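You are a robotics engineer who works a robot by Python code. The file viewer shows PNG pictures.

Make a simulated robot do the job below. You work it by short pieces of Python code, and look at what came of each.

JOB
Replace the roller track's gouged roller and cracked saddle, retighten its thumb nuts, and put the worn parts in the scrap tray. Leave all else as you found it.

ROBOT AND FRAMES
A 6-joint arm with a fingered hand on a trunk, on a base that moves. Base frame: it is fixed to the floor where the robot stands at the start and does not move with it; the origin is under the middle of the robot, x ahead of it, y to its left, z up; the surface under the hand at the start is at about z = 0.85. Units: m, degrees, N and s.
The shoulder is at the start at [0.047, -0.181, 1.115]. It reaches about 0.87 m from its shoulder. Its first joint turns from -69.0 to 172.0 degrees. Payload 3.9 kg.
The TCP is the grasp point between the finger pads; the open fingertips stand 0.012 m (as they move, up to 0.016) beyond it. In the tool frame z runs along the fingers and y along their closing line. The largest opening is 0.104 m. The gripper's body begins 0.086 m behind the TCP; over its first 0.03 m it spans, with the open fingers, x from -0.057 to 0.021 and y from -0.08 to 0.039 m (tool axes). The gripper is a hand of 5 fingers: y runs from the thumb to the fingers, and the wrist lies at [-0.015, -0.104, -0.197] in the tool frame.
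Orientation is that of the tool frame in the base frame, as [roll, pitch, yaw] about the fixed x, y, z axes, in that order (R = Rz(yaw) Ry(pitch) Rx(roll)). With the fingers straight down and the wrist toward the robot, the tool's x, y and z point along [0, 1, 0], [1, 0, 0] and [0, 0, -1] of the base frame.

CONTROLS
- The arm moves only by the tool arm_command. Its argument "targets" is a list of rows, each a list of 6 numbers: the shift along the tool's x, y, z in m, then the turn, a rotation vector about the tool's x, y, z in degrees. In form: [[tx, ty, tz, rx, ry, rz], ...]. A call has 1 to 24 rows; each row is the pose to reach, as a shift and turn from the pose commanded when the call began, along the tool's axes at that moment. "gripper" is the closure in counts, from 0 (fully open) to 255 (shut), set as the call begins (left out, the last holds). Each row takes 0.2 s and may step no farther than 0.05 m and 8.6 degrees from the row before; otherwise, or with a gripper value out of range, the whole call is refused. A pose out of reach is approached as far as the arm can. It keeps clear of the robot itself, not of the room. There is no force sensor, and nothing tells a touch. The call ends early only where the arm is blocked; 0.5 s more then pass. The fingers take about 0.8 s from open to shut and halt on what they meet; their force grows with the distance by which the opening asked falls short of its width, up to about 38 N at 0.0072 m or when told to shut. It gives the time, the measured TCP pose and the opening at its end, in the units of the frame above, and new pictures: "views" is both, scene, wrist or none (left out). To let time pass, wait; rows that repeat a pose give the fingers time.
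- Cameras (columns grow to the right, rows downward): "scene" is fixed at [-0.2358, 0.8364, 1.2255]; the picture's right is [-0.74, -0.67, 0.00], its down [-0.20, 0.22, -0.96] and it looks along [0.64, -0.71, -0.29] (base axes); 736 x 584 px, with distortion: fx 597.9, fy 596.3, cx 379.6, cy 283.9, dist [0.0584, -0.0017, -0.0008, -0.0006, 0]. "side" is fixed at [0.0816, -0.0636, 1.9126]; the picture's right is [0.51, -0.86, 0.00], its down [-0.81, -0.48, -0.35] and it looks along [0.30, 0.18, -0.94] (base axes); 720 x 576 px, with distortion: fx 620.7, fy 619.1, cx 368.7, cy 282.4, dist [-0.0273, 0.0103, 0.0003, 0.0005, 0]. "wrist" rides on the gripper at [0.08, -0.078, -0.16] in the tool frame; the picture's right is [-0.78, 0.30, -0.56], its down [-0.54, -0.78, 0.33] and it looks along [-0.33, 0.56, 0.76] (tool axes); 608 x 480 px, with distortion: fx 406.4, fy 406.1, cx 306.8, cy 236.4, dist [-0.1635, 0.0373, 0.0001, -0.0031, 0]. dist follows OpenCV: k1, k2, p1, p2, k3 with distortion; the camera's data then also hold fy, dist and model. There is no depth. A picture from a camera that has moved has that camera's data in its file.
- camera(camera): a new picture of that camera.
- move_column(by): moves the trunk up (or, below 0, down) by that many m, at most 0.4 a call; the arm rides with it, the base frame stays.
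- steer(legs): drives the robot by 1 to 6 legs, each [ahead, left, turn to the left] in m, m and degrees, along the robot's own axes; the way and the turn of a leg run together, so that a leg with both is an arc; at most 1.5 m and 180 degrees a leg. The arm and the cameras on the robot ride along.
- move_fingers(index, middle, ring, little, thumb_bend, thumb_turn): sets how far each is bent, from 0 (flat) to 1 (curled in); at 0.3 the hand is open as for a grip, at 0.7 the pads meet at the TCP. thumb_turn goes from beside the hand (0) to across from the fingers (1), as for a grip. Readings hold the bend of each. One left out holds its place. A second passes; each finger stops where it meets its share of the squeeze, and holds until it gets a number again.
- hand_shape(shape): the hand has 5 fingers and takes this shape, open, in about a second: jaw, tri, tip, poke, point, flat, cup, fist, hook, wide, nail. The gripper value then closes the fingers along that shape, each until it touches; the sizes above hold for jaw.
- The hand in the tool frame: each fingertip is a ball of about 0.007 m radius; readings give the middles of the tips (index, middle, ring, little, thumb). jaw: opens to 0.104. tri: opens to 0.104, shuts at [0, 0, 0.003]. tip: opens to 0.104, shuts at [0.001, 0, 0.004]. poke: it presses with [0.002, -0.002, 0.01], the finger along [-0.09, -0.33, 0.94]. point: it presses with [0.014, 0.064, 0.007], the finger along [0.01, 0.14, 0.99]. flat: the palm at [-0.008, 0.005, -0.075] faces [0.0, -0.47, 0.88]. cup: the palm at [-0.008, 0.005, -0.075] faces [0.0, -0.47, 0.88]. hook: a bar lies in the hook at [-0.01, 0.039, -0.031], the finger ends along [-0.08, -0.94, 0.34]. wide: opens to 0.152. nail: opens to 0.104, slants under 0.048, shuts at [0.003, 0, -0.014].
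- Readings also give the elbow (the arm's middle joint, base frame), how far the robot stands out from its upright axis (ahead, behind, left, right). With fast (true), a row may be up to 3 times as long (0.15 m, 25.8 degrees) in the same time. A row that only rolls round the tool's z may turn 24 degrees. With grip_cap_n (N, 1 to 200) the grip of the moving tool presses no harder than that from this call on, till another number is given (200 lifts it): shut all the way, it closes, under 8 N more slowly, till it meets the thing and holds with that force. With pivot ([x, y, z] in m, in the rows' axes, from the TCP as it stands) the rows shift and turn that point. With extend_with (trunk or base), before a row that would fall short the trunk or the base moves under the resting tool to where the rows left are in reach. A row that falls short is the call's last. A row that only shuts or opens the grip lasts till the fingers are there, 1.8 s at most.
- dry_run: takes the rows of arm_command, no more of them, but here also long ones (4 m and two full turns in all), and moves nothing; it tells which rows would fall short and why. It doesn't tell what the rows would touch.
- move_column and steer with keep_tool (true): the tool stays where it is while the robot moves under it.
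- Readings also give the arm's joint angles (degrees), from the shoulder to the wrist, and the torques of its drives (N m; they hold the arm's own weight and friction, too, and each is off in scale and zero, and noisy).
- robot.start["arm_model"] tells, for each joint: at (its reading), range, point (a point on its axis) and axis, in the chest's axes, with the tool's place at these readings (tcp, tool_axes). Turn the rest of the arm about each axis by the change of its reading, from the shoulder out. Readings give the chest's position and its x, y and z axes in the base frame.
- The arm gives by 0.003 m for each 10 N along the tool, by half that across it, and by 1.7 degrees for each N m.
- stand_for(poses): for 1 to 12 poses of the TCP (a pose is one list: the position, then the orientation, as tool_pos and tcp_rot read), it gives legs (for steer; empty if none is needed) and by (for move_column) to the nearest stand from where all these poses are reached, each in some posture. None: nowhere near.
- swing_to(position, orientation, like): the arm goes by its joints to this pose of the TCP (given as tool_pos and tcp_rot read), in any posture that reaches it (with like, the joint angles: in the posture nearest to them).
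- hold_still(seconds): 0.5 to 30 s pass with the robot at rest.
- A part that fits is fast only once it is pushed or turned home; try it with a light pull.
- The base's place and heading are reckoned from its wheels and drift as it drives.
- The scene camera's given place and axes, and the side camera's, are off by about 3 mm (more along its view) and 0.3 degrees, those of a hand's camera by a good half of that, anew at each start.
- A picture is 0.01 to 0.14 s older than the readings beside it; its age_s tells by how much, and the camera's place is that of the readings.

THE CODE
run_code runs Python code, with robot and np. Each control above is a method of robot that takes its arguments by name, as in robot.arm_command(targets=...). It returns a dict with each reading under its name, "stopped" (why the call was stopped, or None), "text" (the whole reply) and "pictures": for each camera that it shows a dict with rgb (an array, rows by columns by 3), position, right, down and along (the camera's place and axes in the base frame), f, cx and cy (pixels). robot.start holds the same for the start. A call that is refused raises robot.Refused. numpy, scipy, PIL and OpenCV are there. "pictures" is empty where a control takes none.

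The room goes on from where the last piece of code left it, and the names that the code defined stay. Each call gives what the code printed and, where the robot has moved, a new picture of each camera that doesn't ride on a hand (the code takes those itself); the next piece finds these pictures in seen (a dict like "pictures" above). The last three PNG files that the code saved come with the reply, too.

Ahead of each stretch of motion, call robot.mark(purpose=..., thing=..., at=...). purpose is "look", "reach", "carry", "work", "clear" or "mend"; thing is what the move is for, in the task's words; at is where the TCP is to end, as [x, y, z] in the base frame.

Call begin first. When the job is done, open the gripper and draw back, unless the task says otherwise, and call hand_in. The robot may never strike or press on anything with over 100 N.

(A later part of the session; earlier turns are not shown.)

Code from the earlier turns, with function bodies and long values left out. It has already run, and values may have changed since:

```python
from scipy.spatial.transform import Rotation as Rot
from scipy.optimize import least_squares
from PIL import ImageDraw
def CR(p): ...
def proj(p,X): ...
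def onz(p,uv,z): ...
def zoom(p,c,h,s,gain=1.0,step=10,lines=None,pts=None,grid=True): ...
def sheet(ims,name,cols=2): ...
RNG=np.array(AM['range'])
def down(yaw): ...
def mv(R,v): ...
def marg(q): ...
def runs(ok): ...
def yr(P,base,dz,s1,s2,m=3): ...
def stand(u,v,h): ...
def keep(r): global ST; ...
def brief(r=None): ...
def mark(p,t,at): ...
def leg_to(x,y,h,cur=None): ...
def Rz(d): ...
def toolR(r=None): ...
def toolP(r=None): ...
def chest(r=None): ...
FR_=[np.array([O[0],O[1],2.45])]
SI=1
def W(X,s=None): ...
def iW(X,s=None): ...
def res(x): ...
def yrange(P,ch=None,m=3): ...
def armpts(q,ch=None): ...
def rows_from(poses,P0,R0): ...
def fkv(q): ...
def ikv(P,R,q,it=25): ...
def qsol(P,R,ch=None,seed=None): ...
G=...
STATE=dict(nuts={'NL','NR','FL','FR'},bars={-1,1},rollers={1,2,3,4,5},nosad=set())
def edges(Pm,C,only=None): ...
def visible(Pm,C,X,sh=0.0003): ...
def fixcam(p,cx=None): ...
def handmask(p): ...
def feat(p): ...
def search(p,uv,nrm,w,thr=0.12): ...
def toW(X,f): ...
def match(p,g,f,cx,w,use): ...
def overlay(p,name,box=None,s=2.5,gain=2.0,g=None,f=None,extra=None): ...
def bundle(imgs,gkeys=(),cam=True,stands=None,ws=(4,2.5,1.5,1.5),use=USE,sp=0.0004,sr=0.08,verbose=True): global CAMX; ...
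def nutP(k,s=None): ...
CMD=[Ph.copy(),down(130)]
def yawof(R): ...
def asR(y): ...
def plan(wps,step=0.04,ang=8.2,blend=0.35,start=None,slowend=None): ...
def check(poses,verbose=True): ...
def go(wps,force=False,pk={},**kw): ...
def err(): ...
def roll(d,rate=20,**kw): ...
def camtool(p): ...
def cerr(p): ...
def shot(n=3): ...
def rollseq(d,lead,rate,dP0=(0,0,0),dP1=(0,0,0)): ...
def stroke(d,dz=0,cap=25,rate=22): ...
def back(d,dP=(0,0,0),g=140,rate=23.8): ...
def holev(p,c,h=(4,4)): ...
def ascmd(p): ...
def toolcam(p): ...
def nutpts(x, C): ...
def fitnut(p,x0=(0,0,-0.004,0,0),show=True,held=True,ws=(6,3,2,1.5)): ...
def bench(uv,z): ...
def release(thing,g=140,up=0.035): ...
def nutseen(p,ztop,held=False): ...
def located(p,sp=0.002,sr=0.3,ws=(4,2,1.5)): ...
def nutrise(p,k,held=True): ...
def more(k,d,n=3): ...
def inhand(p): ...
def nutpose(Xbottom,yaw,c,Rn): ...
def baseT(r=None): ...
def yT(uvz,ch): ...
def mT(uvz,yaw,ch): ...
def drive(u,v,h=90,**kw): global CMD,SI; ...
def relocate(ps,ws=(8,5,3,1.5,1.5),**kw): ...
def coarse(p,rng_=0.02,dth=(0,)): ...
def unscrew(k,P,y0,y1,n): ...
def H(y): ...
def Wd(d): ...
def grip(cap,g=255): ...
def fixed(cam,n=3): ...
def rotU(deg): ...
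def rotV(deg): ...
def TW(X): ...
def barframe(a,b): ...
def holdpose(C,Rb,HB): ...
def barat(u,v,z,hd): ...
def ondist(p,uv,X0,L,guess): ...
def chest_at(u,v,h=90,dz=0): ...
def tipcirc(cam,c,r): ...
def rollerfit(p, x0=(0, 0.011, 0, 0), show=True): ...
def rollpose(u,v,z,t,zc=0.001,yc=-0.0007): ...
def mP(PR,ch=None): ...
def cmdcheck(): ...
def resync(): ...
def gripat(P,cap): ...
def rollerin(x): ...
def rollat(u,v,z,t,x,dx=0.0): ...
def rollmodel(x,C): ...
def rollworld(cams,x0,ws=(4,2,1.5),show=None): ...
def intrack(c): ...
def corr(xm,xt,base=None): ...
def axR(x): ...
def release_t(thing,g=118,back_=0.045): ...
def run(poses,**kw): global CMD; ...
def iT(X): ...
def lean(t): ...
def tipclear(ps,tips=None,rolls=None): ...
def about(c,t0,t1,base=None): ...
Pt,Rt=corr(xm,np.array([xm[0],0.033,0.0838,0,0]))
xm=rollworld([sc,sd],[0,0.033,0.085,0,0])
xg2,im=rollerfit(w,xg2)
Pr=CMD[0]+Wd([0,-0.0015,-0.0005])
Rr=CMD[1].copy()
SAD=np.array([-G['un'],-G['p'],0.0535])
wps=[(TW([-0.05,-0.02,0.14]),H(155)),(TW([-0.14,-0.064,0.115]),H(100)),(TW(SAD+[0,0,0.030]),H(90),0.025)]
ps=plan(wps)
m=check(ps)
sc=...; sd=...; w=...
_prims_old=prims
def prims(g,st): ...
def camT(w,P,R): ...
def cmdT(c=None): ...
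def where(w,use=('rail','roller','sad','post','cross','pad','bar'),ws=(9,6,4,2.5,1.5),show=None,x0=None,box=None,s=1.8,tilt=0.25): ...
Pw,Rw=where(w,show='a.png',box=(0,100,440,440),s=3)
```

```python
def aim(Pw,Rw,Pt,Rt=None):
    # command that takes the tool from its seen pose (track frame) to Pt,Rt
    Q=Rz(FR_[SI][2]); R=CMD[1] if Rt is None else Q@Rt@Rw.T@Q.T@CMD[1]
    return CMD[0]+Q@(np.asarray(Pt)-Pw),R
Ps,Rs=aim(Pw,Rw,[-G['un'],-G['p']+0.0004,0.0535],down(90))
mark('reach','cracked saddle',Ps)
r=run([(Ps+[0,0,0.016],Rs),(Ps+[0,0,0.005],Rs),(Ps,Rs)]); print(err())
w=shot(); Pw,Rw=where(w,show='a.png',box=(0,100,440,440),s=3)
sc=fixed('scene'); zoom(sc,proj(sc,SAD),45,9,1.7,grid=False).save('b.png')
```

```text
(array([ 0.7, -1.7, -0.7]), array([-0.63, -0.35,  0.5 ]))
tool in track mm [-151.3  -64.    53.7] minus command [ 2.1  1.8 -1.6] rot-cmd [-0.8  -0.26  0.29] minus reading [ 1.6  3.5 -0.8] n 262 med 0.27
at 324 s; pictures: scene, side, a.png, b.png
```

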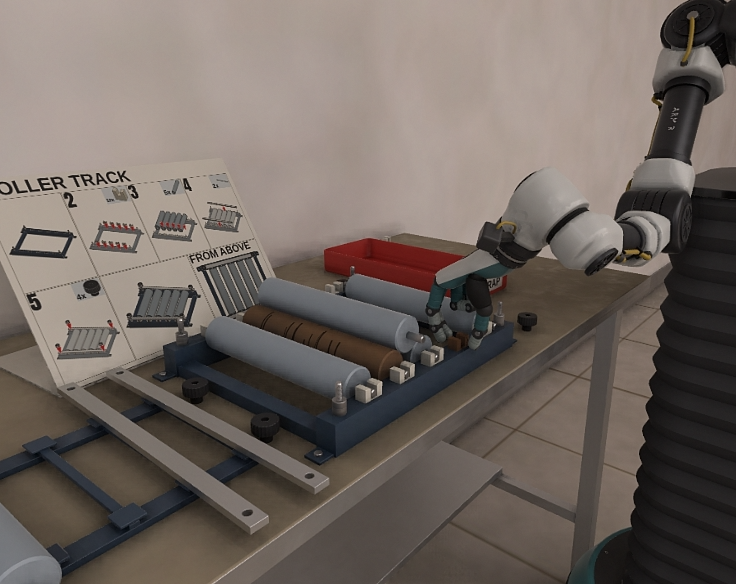

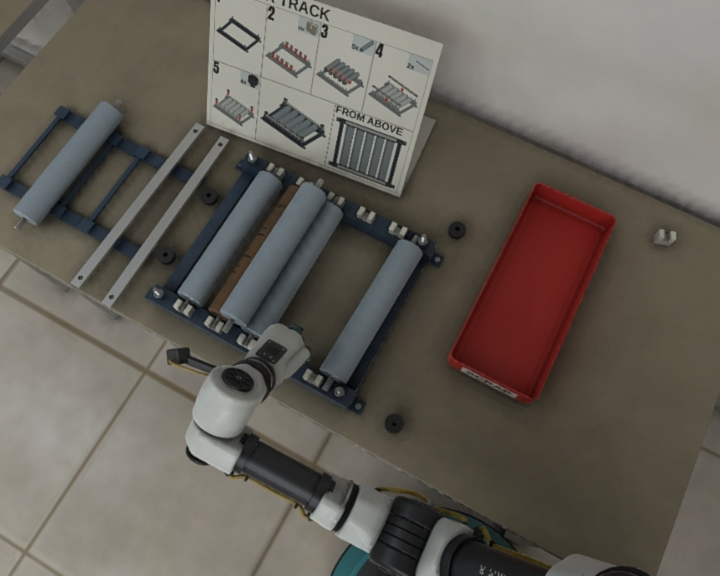

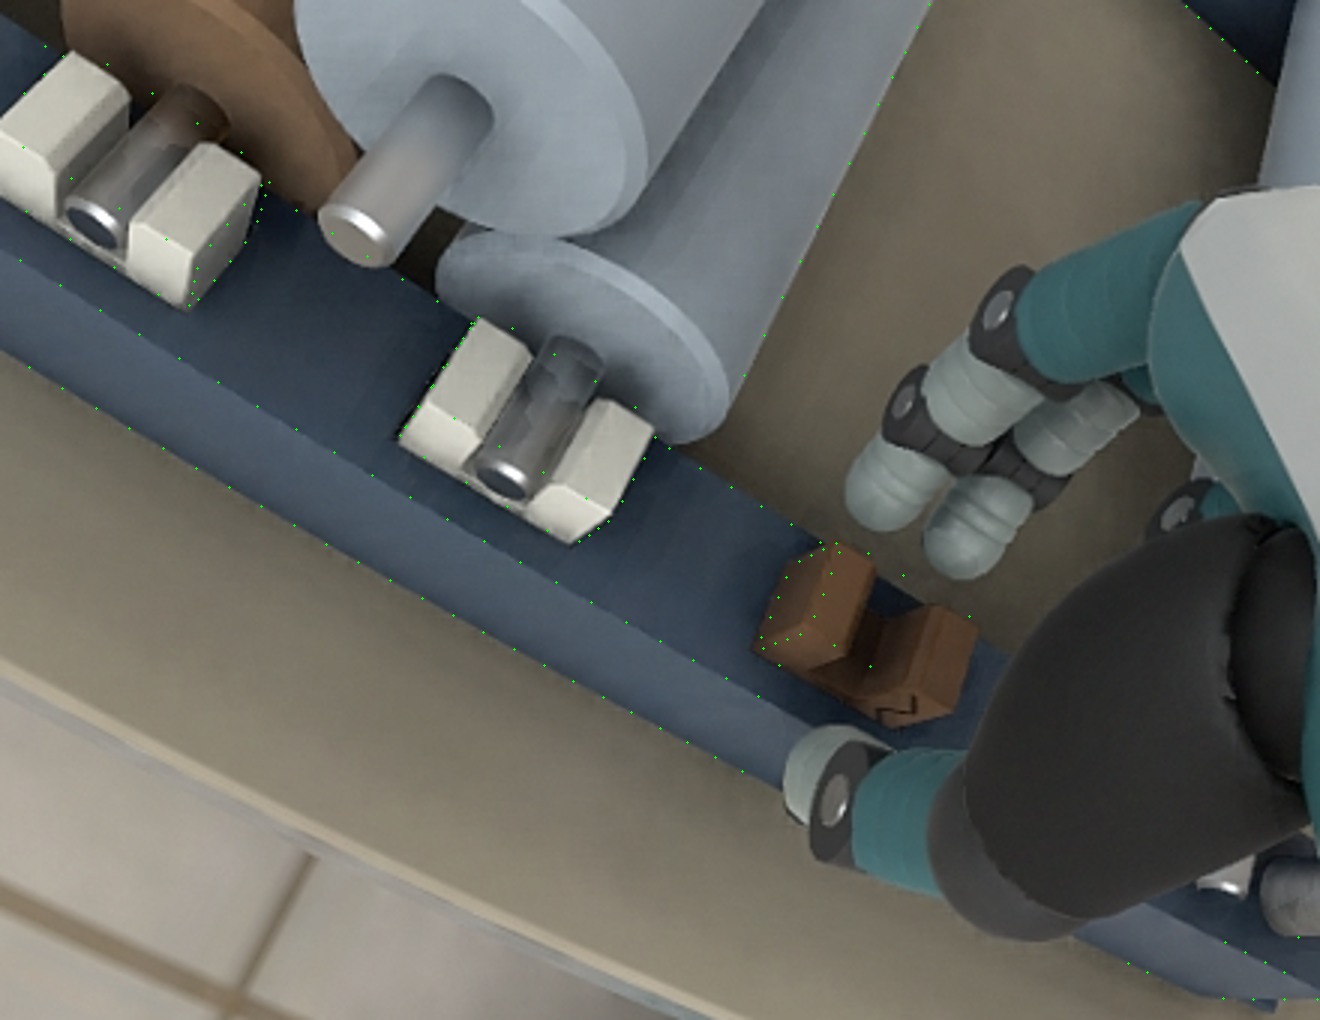

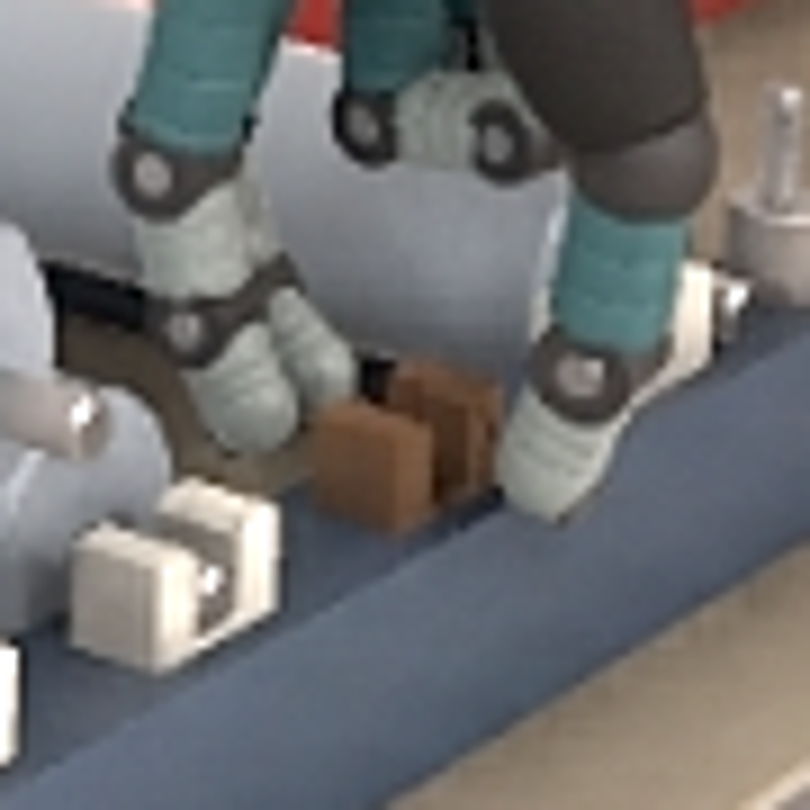

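```python
SADREF=(w,Pw.copy(),Rw.copy(),CMD[0].copy(),CMD[1].copy())
r=gripat(CMD[0]+Wd([-0.0005,0.0002,0]),35); brief(); print(err()); print(np.array(ST['fingertips'])[[0,1,4]])
w=shot(); SADREF2=w; Pw,Rw=where(w,show='a.png',box=(120,180,440,440),s=4)
mark('work','cracked saddle',CMD[0]+[0,0,0.035])
P0=CMD[0].copy()
r=run([(P0+[0,0,z],CMD[1]) for z in (0.002,0.004,0.006,0.008)]); brief(); print(err()); print(np.array(ST['fingertips'])[[0,1,4]])
w=shot(); Pw,Rw=where(w,show='b.png',box=(120,180,440,440),s=4)
sc=fixed('scene'); zoom(sc,proj(sc,SAD),45,9,1.7,grid=False).save('c.png')
```

```text
t 326.1 stop None pos [0.1988, 0.1859, 0.9028] rot [179.9, -0.1, 93.0] w 0.0041 
  q [29.8, -4.3, 0.0, 70.7, -41.6, -98.9, 85.1] tq [11.8, -1.35, -0.49, 6.41, -0.73, 0.32, 0.05] base [-0.078, -0.3484, 93.0] chest [-0.0707, -0.3699, 1.3125]
(array([ 0.9, -2.1, -2.4]), array([-0.63, -0.25,  0.1 ]))
[[ 0.0116  0.0102  0.0038]
 [-0.0102  0.0103  0.0034]
 [ 0.0013 -0.0063  0.0023]]
tool in track mm [-150.6  -64.5   52.7] minus command [ 3.4  1.1 -2.5] rot-cmd [-0.77 -0.15 -0.08] minus reading [ 2.6  3.3 -0.1] n 255 med 0.24
t 327.3 stop None pos [0.1986, 0.1864, 0.9063] rot [179.9, 0.1, 93.3] w 0.004 
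  q [29.9, -4.4, 0.0, 71.5, -41.8, -99.5, 84.3] tq [13.64, -1.11, -0.55, 8.31, -1.55, -0.2, 0.02] base [-0.0781, -0.3484, 93.0] chest [-0.0705, -0.3677, 1.3125]
(array([ 0.7, -1.6, -6.9]), array([-0.83, -0.26,  0.4 ]))
[[ 0.0088  0.0096  0.004 ]
 [-0.0097  0.0096  0.0016]
 [ 0.0009 -0.0082  0.0022]]
tool in track mm [-151.   -63.8   56.4] minus command [ 3.   1.8 -6.8] rot-cmd [-0.96 -0.14  0.16] minus reading [2.4 3.5 0.1] n 273 med 0.27
at 327 s; pictures: scene, side, a.png, b.png, c.png
```

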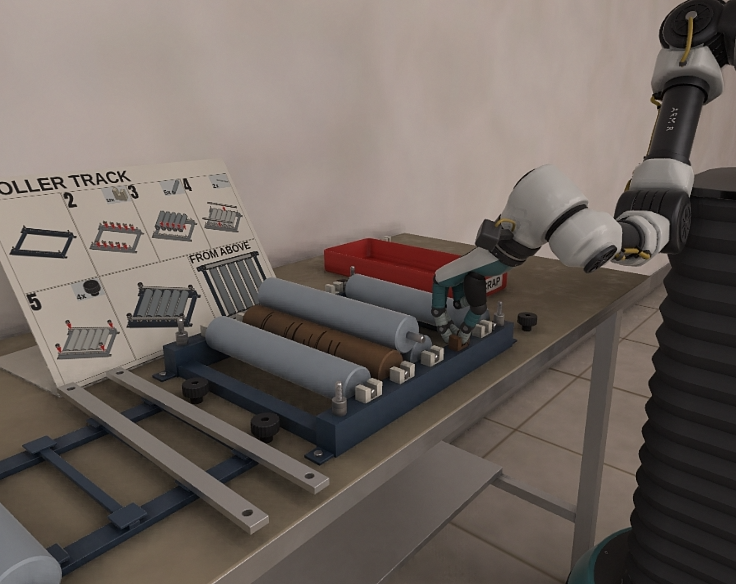

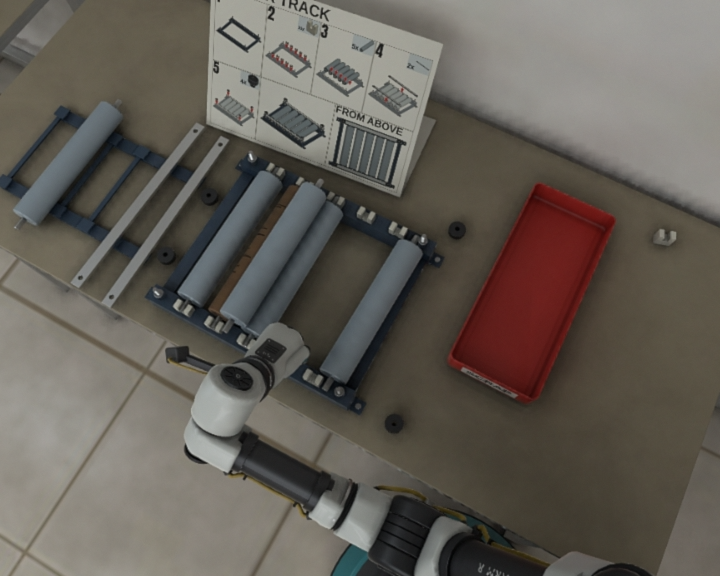

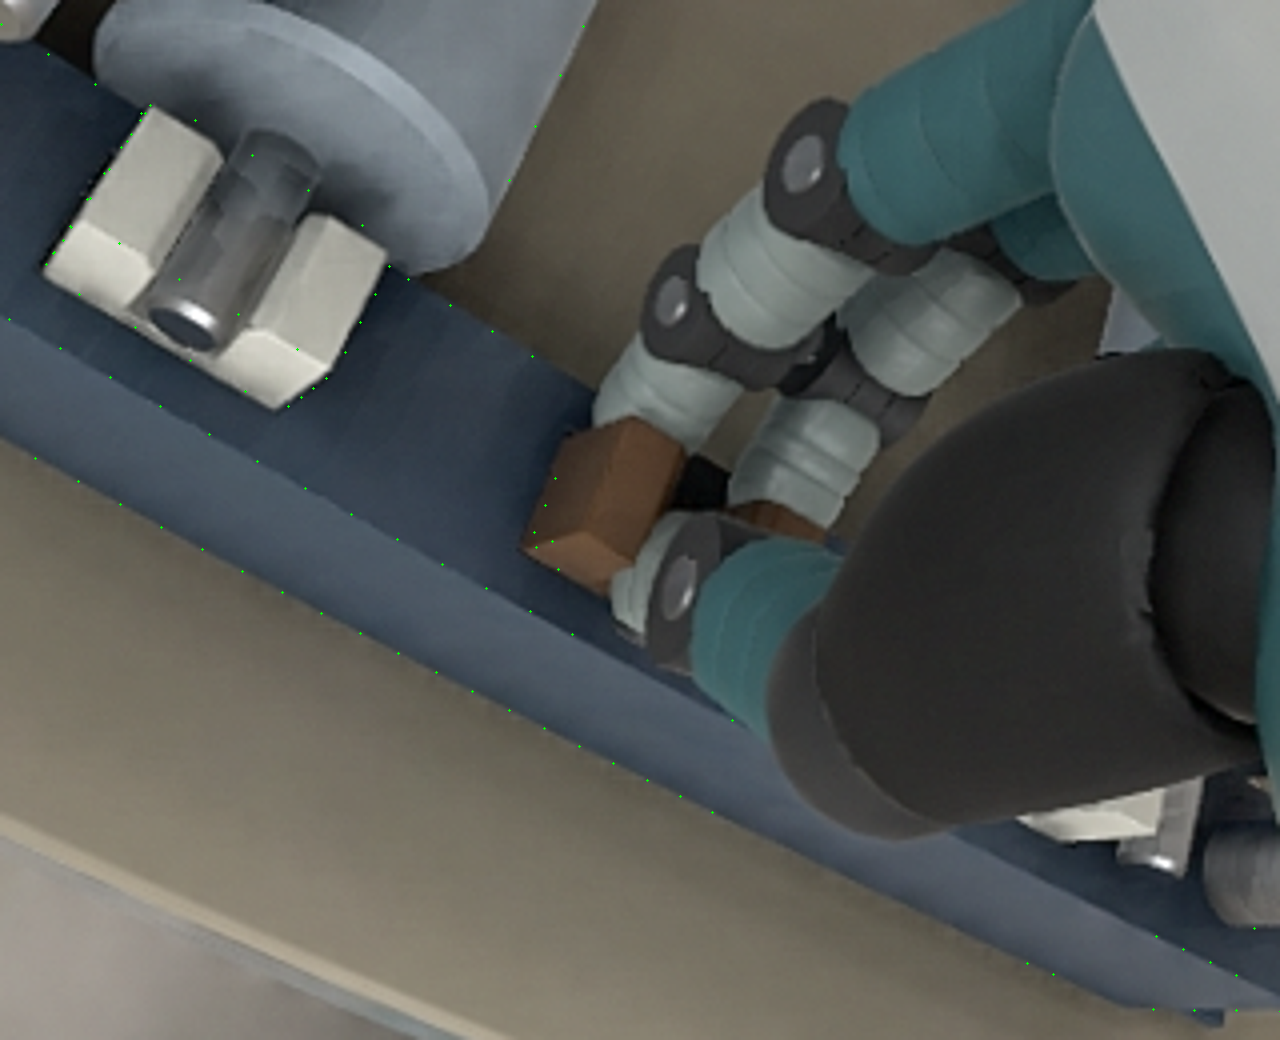

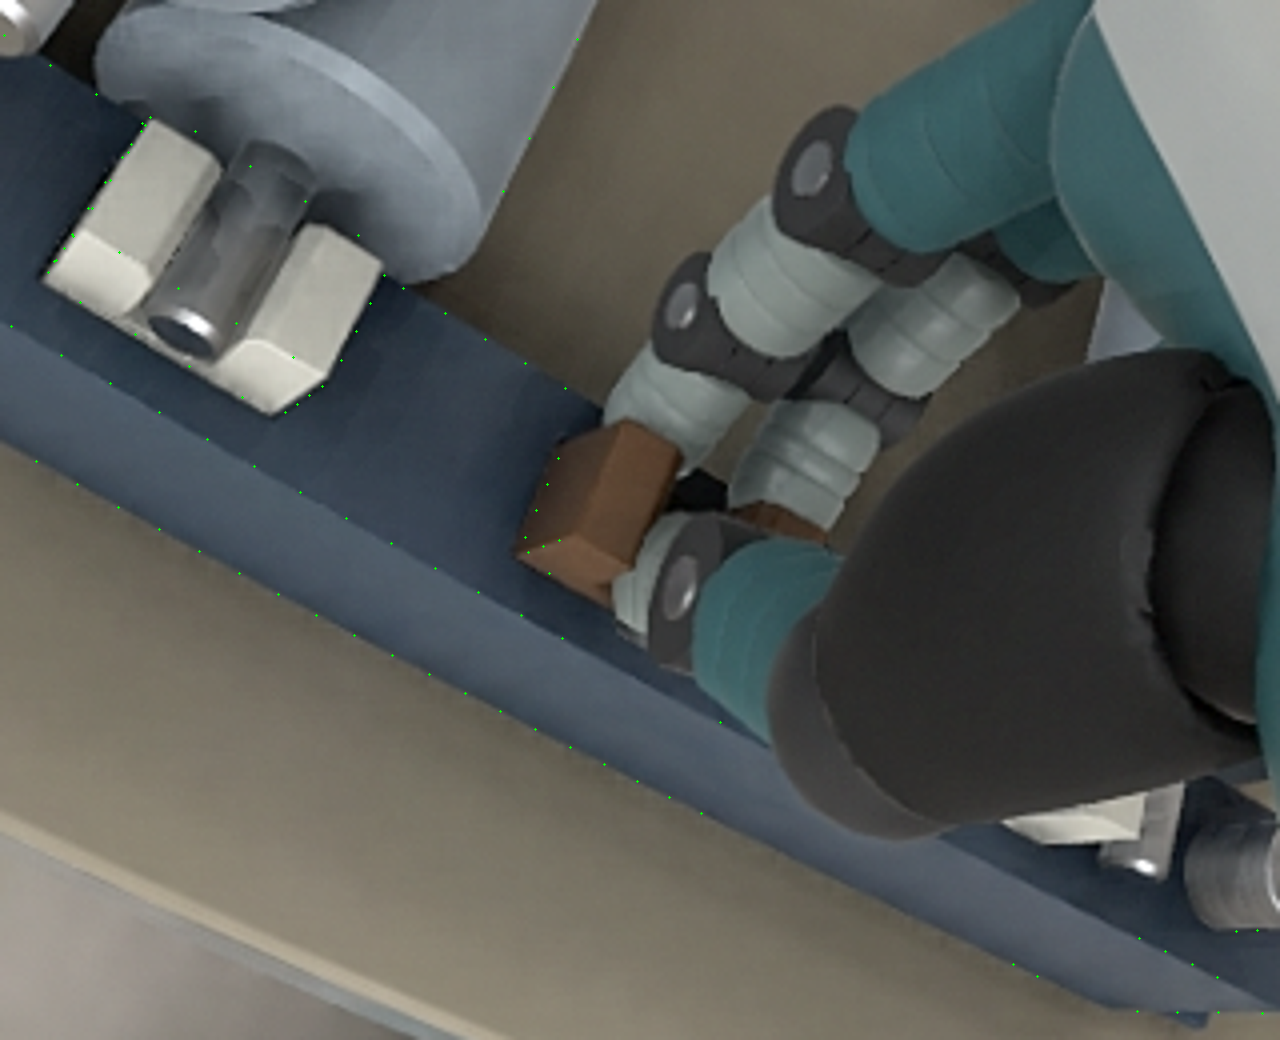

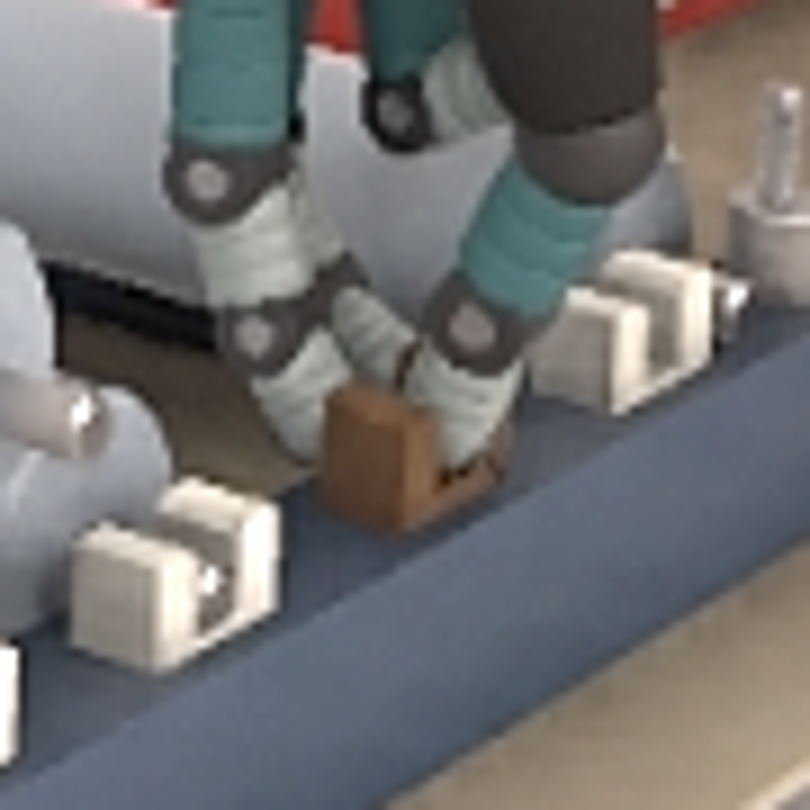

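```python
P1=CMD[0].copy()+Wd([0.0005,-0.0003,0])
r=run([(P1+[0,0,z],CMD[1]) for z in (0.003,0.006,0.009,0.012,0.016,0.021,0.028)]); brief(); print(err()); print(np.array(ST['fingertips'])[[0,1,4]])
STATE['nosad']={(-1,4)}
w=shot(); Pw,Rw=where(w,use=('rail','roller','post'),show='b.png',box=(120,180,440,440),s=4)
sc=fixed('scene',5); zoom(sc,proj(sc,SAD+[0,0,0.01]),45,10,1.7,grid=False).save('c.png')
```

```text
t 329.0 stop None pos [0.1976, 0.1855, 0.9404] rot [179.8, 0.0, 93.4] w 0.0049 
  q [31.2, -4.6, 0.0, 75.3, -42.6, -103.2, 80.9] tq [12.02, 0.22, -0.53, 6.55, -1.02, 0.15, 0.17] base [-0.078, -0.3484, 93.0] chest [-0.0728, -0.3708, 1.3119]
(array([-0.8, -2.3, -0.8]), array([-0.73, -0.36,  0.5 ]))
[[ 0.0091  0.0039  0.0019]
 [-0.0074  0.0108  0.0016]
 [-0.0042 -0.0066  0.0015]]
tool in track mm [-152.3  -64.8   88.9] minus command [ 1.2  1.1 -2.3] rot-cmd [-0.96 -0.2   0.3 ] minus reading [ 2.2  3.3 -1.5] n 198 med 0.14
at 329 s; pictures: scene, side, b.png, c.png
```

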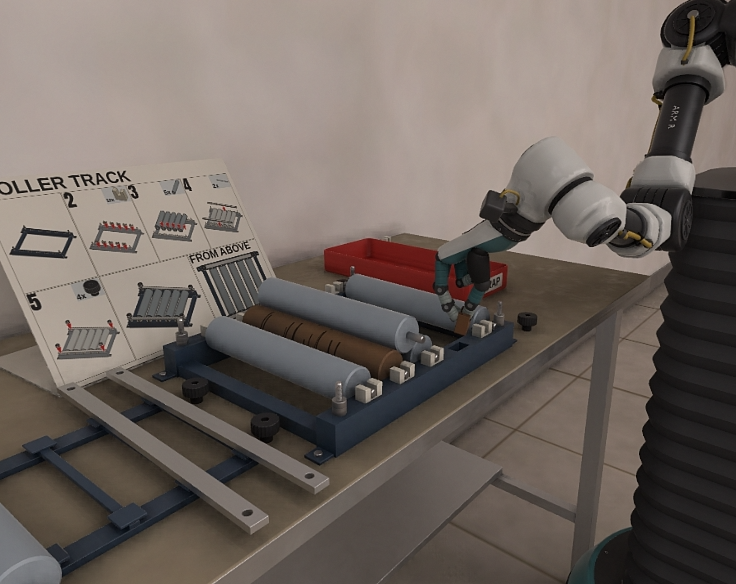

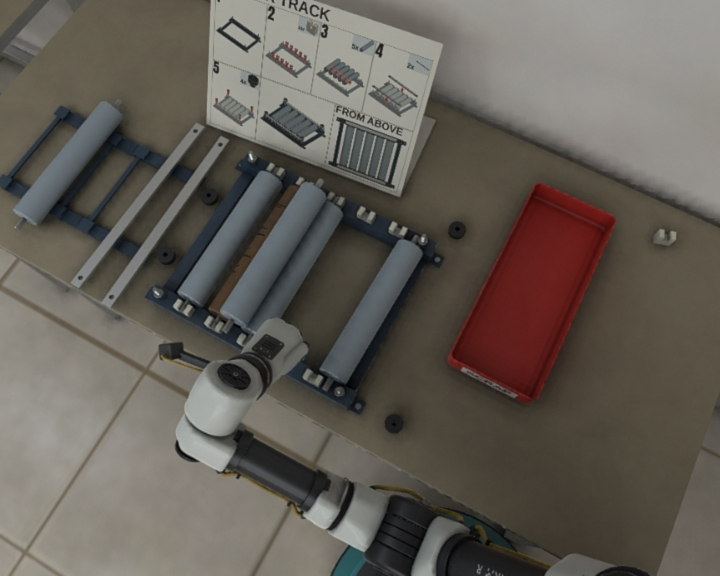

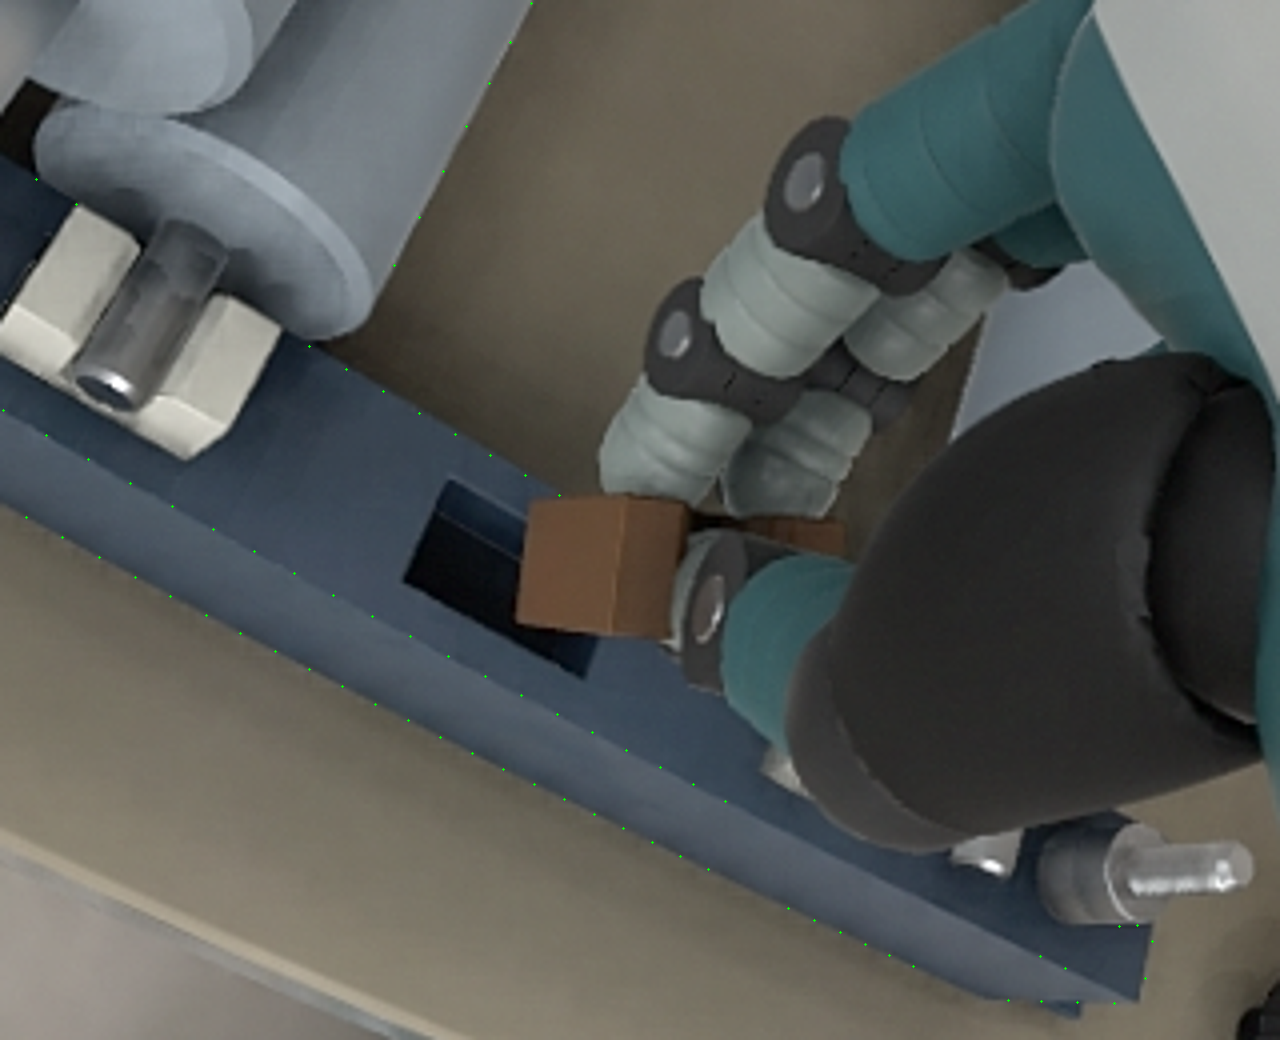

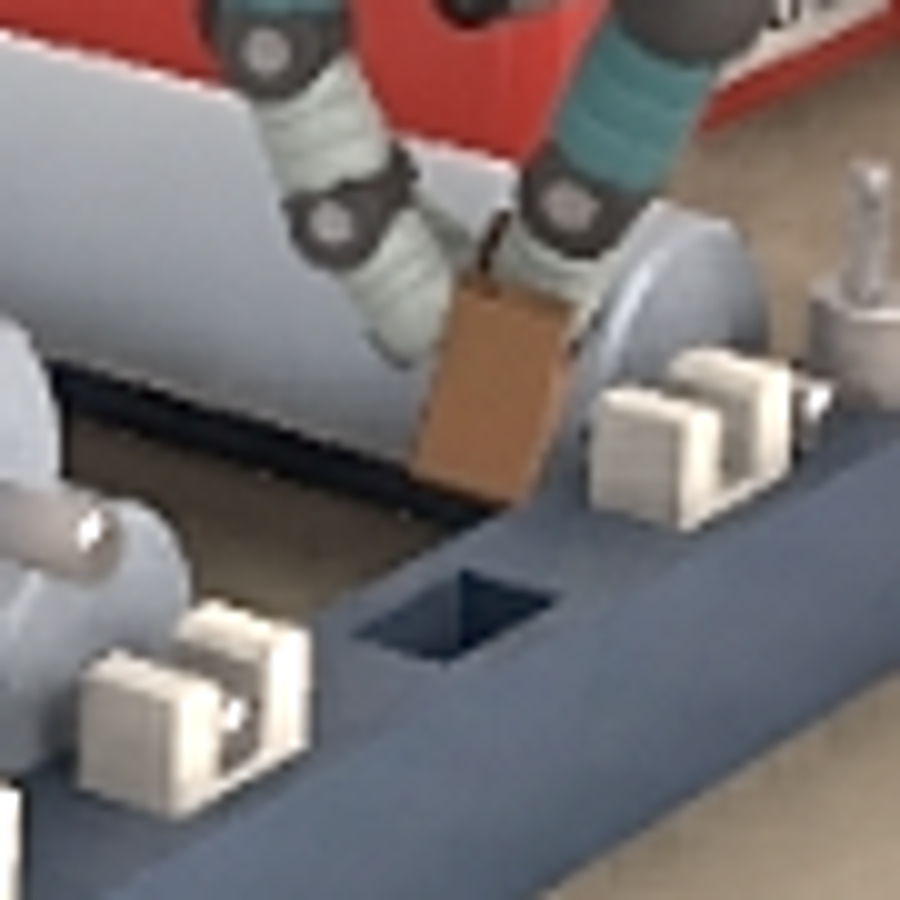

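```python
POCKW=(w,Pw.copy(),Rw.copy()); q=camT(w,Pw,Rw)
for px in [(449,479),(403,580),(586,680)]:
    uv=np.array(px)/4+[120,180]-0.5; print((onz(q,uv,G['hr'])*1e3).round(1))
sd=fixed('side',6); sc=fixed('scene',6)
SP=np.array([0.389,-0.566,0.015])
sheet([zoom(sd,(533,293),(100,125),4,1.8,step=20),zoom(sd,proj(sd,SP),25,18,1.8,step=5)],'a.png')
for ur in (-0.46,):
  for vr in (-0.577,-0.75,-0.8,-0.85,-0.9,-0.95):
    for dz in (0,-0.09):
        ch=chest_at(ur,vr,90,dz)
        print(ur,vr,dz,'tray',yT(np.array([0.08,-0.42,0.035]),ch),'|',yT(np.array([0.28,-0.42,0.035]),ch),'spare',yT(np.array([0.389,-0.566,0.027]),ch),'hov',yT(np.array([0.389,-0.566,0.08]),ch))
```

```text
[-143.7  -47.9   40. ]
[-160.1  -47.8   40. ]
[-160.1  -79.    40. ]
-0.46 -0.577 0 tray  | 0..45,190..195,360..395 spare 35..55 hov 
-0.46 -0.577 -0.09 tray  |  spare  hov 
-0.46 -0.75 0 tray -90..-80,60..130,205..280 | 55..175 spare 70..130 hov 55..85,125..145
-0.46 -0.75 -0.09 tray -90..-80,80..85,250..280 | 35..90,175..195 spare 45..60 hov 40..50
-0.46 -0.8 0 tray 50..270 | 75..165 spare 95..115 hov 70..135
-0.46 -0.8 -0.09 tray 85..110,225..265 | 50..185 spare 60..85,130..145 hov 55..70
-0.46 -0.85 0 tray 25..240 | 105..140 spare  hov 100..120
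-0.46 -0.85 -0.09 tray 75..145,200..260 | 70..170 spare 75..135 hov 70..100,140..145
-0.46 -0.9 0 tray 50..225 |  spare  hov 
-0.46 -0.9 -0.09 tray 50..250 | 100..150 spare  hov 95..125
-0.46 -0.95 0 tray 75..205 |  spare  hov 
-0.46 -0.95 -0.09 tray 50..225 |  spare  hov
at 329 s; pictures: a.png
```

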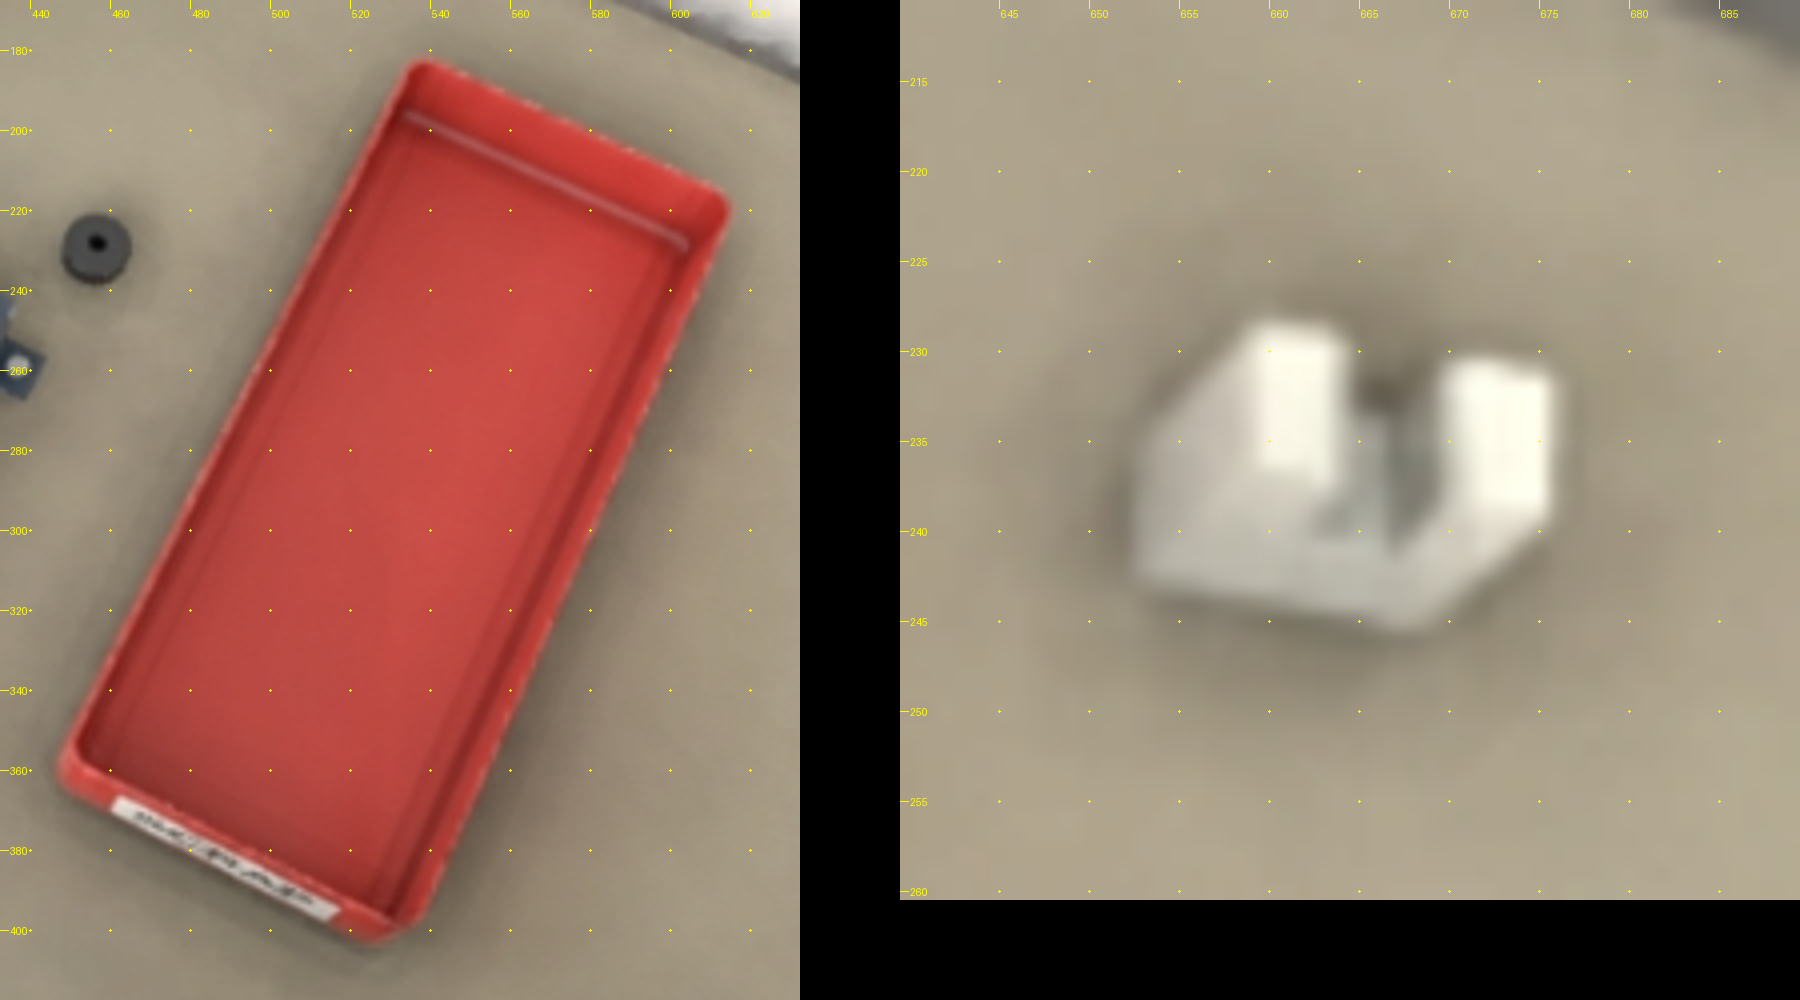

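```python
print(RNG)
np.set_printoptions(linewidth=200,suppress=True)
for ur,vr,h,dz in [(-0.46,-0.77,90,0),(-0.46,-0.785,90,0),(-0.46,-0.80,90,0),(-0.46,-0.82,90,-0.03),(-0.46,-0.84,90,-0.06),(-0.46,-0.85,90,-0.09),(-0.445,-0.81,90,0),(-0.46,-0.8,95,0),(-0.46,-0.8,100,0),(-0.46,-0.8,85,0),(-0.46,-0.75,80,0)]:
    ch=chest_at(ur,vr,h,dz); print(ur,vr,h,dz)
    for X,y in [([0.389,-0.566,0.022],108.3),([0.389,-0.566,0.06],108.3),([0.33,-0.5,0.11],108.3),([0.2,-0.42,0.11],110),([0.1,-0.42,0.035],110)]:
        q=qsol(TW(X),down(H(y)),ch)[0]; print('   ',X,q.round(0),int(marg(q)))
```

```text
[[ -66.  170.]
 [ -23.  147.]
 [   0.    0.]
 [   2.  144.]
 [-164.  164.]
 [-115.  115.]
 [-172.  172.]]
-0.46 -0.77 90 0
    [0.389, -0.566, 0.022] [ -3.  64.   0.  40.  51. -36.  39.] 37
    [0.389, -0.566, 0.06] [-23.  74.   0.  52.  60. -33.  53.] 42
    [0.33, -0.5, 0.11] [nan nan nan nan nan nan nan] -99
    [0.2, -0.42, 0.11] [nan nan nan nan nan nan nan] -99
    [0.1, -0.42, 0.035] [-12.  50.   0. 100.  11. -78.  84.] 37
-0.46 -0.785 90 0
    [0.389, -0.566, 0.022] [  6.  62.   0.  34.  47. -37.  34.] 32
    [0.389, -0.566, 0.06] [-12.  70.   0.  49.  55. -38.  48.] 46
    [0.33, -0.5, 0.11] [nan nan nan nan nan nan nan] -99
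    [0.2, -0.42, 0.11] [-13.  70.   0.  91.  32. -68.  83.] 46
    [0.1, -0.42, 0.035] [ -8.  46.   0.  97.   9. -79.  80.] 36
-0.46 -0.8 90 0
    [0.389, -0.566, 0.022] [ 19.  59.   0.  24.  42. -37.  27.] 22
    [0.389, -0.566, 0.06] [ -2.  67.   0.  44.  50. -41.  43.] 42
    [0.33, -0.5, 0.11] [-23.  80.   0.  69.  50. -46.  72.] 43
    [0.2, -0.42, 0.11] [ -3.  63.   0.  87.  27. -73.  75.] 41
    [0.1, -0.42, 0.035] [ -3.  43.   0.  94.   7. -79.  76.] 35
-0.46 -0.82 90 -0.03
    [0.389, -0.566, 0.022] [ 13.  63.   0.  36.  43. -42.  35.] 33
    [0.389, -0.566, 0.06] [ -2.  70.   0.  48.  51. -44.  45.] 46
    [0.33, -0.5, 0.11] [-23.  85.   0.  70.  55. -47.  72.] 43
    [0.2, -0.42, 0.11] [  4.  62.   0.  87.  27. -78.  71.] 37
    [0.1, -0.42, 0.035] [  2.  45.   0.  95.   9. -84.  75.] 31
-0.46 -0.84 90 -0.06
    [0.389, -0.566, 0.022] [ 13.  65.   0.  40.  44. -47.  37.] 38
    [0.389, -0.566, 0.06] [  1.  73.   0.  50.  52. -48.  45.] 47
    [0.33, -0.5, 0.11] [ -7.  80.   0.  69.  51. -57.  64.] 58
    [0.2, -0.42, 0.11] [ 13.  60.   0.  86.  26. -83.  66.] 32
    [0.1, -0.42, 0.035] [  7.  45.   0.  96.  10. -88.  72.] 27
-0.46 -0.85 90 -0.09
    [0.389, -0.566, 0.022] [  9.  69.   0.  46.  48. -49.  41.] 44
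    [0.389, -0.566, 0.06] [ -5.  79.   0.  54.  58. -48.  49.] 51
    [0.33, -0.5, 0.11] [nan nan nan nan nan nan nan] -99
    [0.2, -0.42, 0.11] [ 18.  62.   0.  87.  27. -86.  64.] 28
    [0.1, -0.42, 0.035] [ 10.  48.   0.  98.  13. -92.  72.] 23
-0.445 -0.81 90 0
    [0.389, -0.566, 0.022] [  5.  61.   0.  40.  42. -40.  42.] 37
    [0.389, -0.566, 0.06] [-10.  69.   0.  52.  49. -41.  52.] 49
    [0.33, -0.5, 0.11] [-24.  81.   0.  72.  49. -47.  76.] 41
    [0.2, -0.42, 0.11] [  1.  59.   0.  88.  24. -77.  73.] 38
    [0.1, -0.42, 0.035] [ -0.  40.   0.  94.   4. -81.  75.] 33
-0.46 -0.8 95 0
    [0.389, -0.566, 0.022] [ -6.  65.   0.  35.  56. -34.  39.] 33
    [0.389, -0.566, 0.06] [-33.  77.   0.  50.  67. -29.  57.] 33
    [0.33, -0.5, 0.11] [nan nan nan nan nan nan nan] -99
    [0.2, -0.42, 0.11] [nan nan nan nan nan nan nan] -99
    [0.1, -0.42, 0.035] [-17.  56.   0.  99.  16. -75.  92.] 39
-0.46 -0.8 100 0
    [0.389, -0.566, 0.022] [-28.  70.   0.  40.  70. -26.  48.] 37
    [0.389, -0.566, 0.06] [-77.  92.   0.  51. 110.  -7.  57.] -11
    [0.33, -0.5, 0.11] [nan nan nan nan nan nan nan] -99
    [0.2, -0.42, 0.11] [nan nan nan nan nan nan nan] -99
    [0.1, -0.42, 0.035] [nan nan nan nan nan nan nan] -99
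-0.46 -0.8 85 0
    [0.389, -0.566, 0.022] [nan nan nan nan nan nan nan] -99
    [0.389, -0.566, 0.06] [ 21.  59.   0.  36.  36. -46.  31.] 34
    [0.33, -0.5, 0.11] [ 11.  61.   0.  62.  31. -61.  51.] 54
    [0.2, -0.42, 0.11] [ 14.  48.   0.  82.  15. -79.  60.] 36
    [0.1, -0.42, 0.035] [  7.  33.   0.  89.  -0. -80.  66.] 34
-0.46 -0.75 80 0
    [0.389, -0.566, 0.022] [ 27.  53.   0.  28.  34. -40.  23.] 26
    [0.389, -0.566, 0.06] [ 16.  59.   0.  44.  38. -47.  32.] 42
    [0.33, -0.5, 0.11] [  8.  61.   0.  68.  33. -61.  51.] 53
    [0.2, -0.42, 0.11] [ 11.  47.   0.  88.  15. -79.  59.] 35
    [0.1, -0.42, 0.035] [  4.  32.   0.  95.  -1. -81.  63.] 34
at 329 s; pictures: none, as the robot has not moved
```

```python
STATE['nosad']={(-1,4)}
mark('carry','cracked saddle',TW([0.10,-0.42,0.034]))
wps=[(TW([-0.14,-0.07,0.125]),H(93),0.03),(TW([0.0,-0.14,0.13]),H(105)),(TW([0.10,-0.185,0.12]),H(110))]
ps=plan(wps); m=check(ps)
if m>5:
    r=run(ps,gripper=255,grip_cap_n=12); brief(); print(err()); print(np.array(ST['fingertips'])[[0,1,4]])
    w=shot(); zoom(w,(290,300),90,5,1.6,grid=False).save('a.png')
```

```text
rows 10 min margin 9.0 at 3 max dq 9.0 lowest elbow [-0.1937 -0.42    1.0288]
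t 331.6 stop None pos [0.4552, 0.0829, 0.9718] rot [179.8, 0.4, 113.8] w 0.002 
  q [0.8, 51.2, 0.0, 103.5, 15.2, -91.3, 76.4] tq [6.78, 8.65, -0.67, 4.61, -1.14, 0.17, 0.18] base [-0.0781, -0.3484, 93.0] chest [-0.0699, -0.3734, 1.312]
(array([-3.1, -0.6,  1.8]), array([-0.29, -0.34,  0.5 ]))
[[ 0.0079  0.004   0.0019]
 [-0.0085  0.0063  0.0023]
 [ 0.0014  0.      0.0005]]
at 332 s; pictures: scene, side, a.png
```

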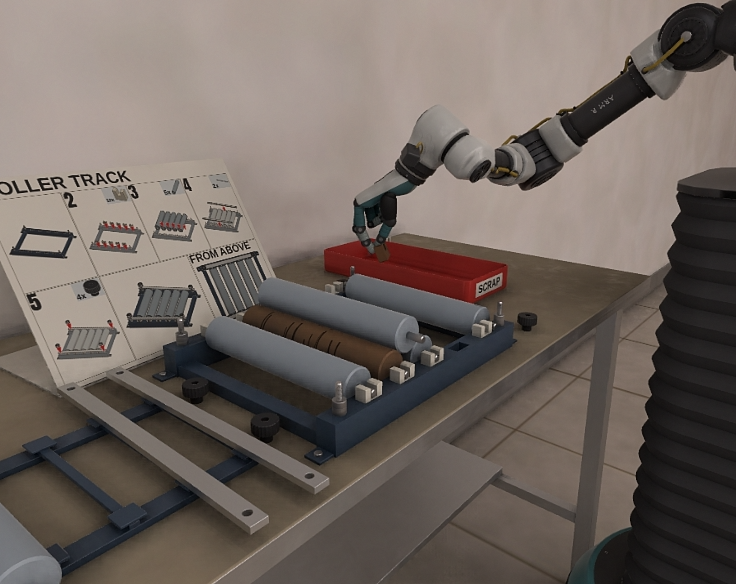

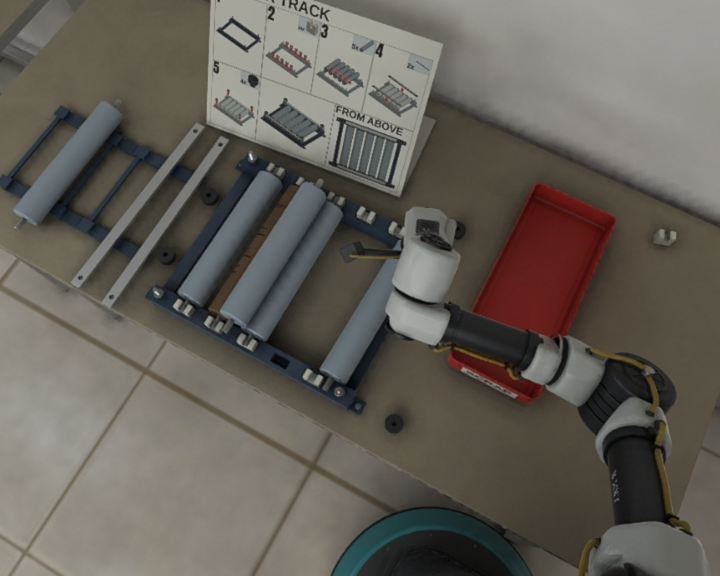

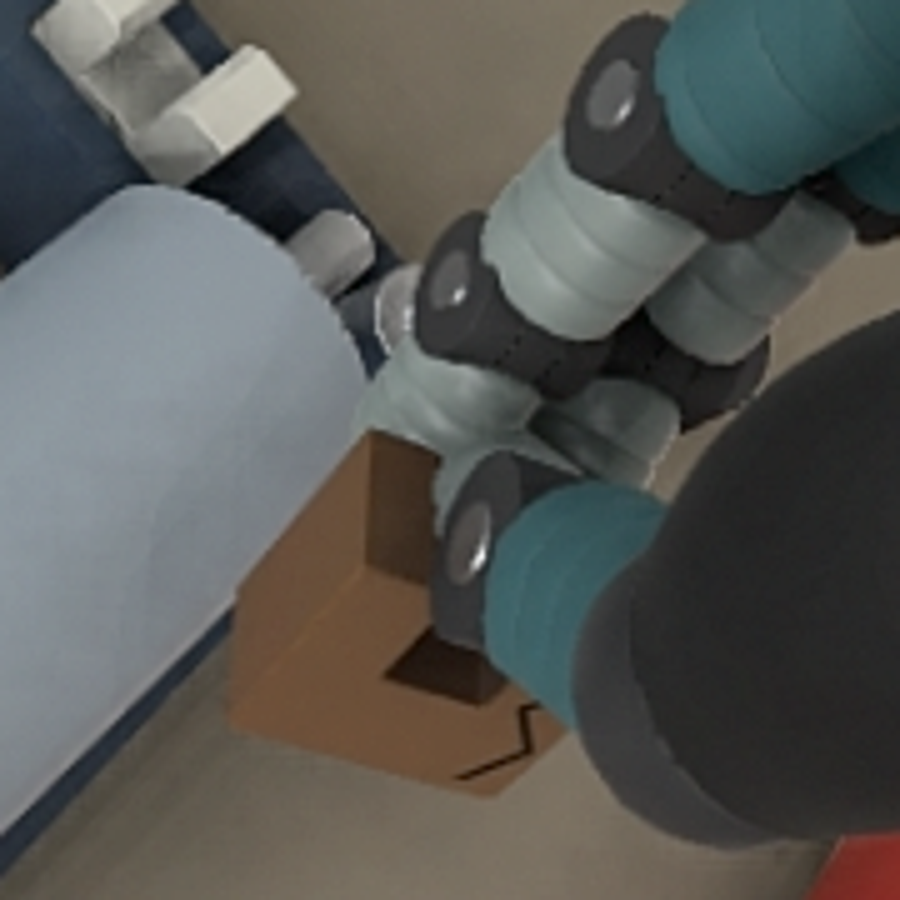

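```python
r=drive(-0.46,-0.792,89.7); brief(); print(np.array(ST['fingertips'])[[0,1,4]])
w=shot(); zoom(w,(304,240),(304,240),1.8,1.5,grid=False).save('a.png')
```

```text
leg [-0.207 -0.002  0.002]
{} None base [-0.4571 -0.7887 89.7976] err (array([-4.8, -3.2,  1. ]), array([-0.33, -0.25,  0.4 ]))
t 333.7 stop None pos [0.4678, -0.1217, 0.971] rot [179.9, 0.4, 113.8] w 0.002 
  q [1.1, 50.9, 0.0, 103.3, 15.0, -91.6, 76.0] tq [6.76, 9.16, -0.42, 4.66, -1.1, 0.19, 0.22] base [-0.0631, -0.5513, 93.1] chest [-0.0564, -0.5771, 1.3122]
[[ 0.0079  0.004   0.0019]
 [-0.0085  0.0063  0.0023]
 [ 0.0014  0.      0.0005]]
at 334 s; pictures: scene, side, a.png
```

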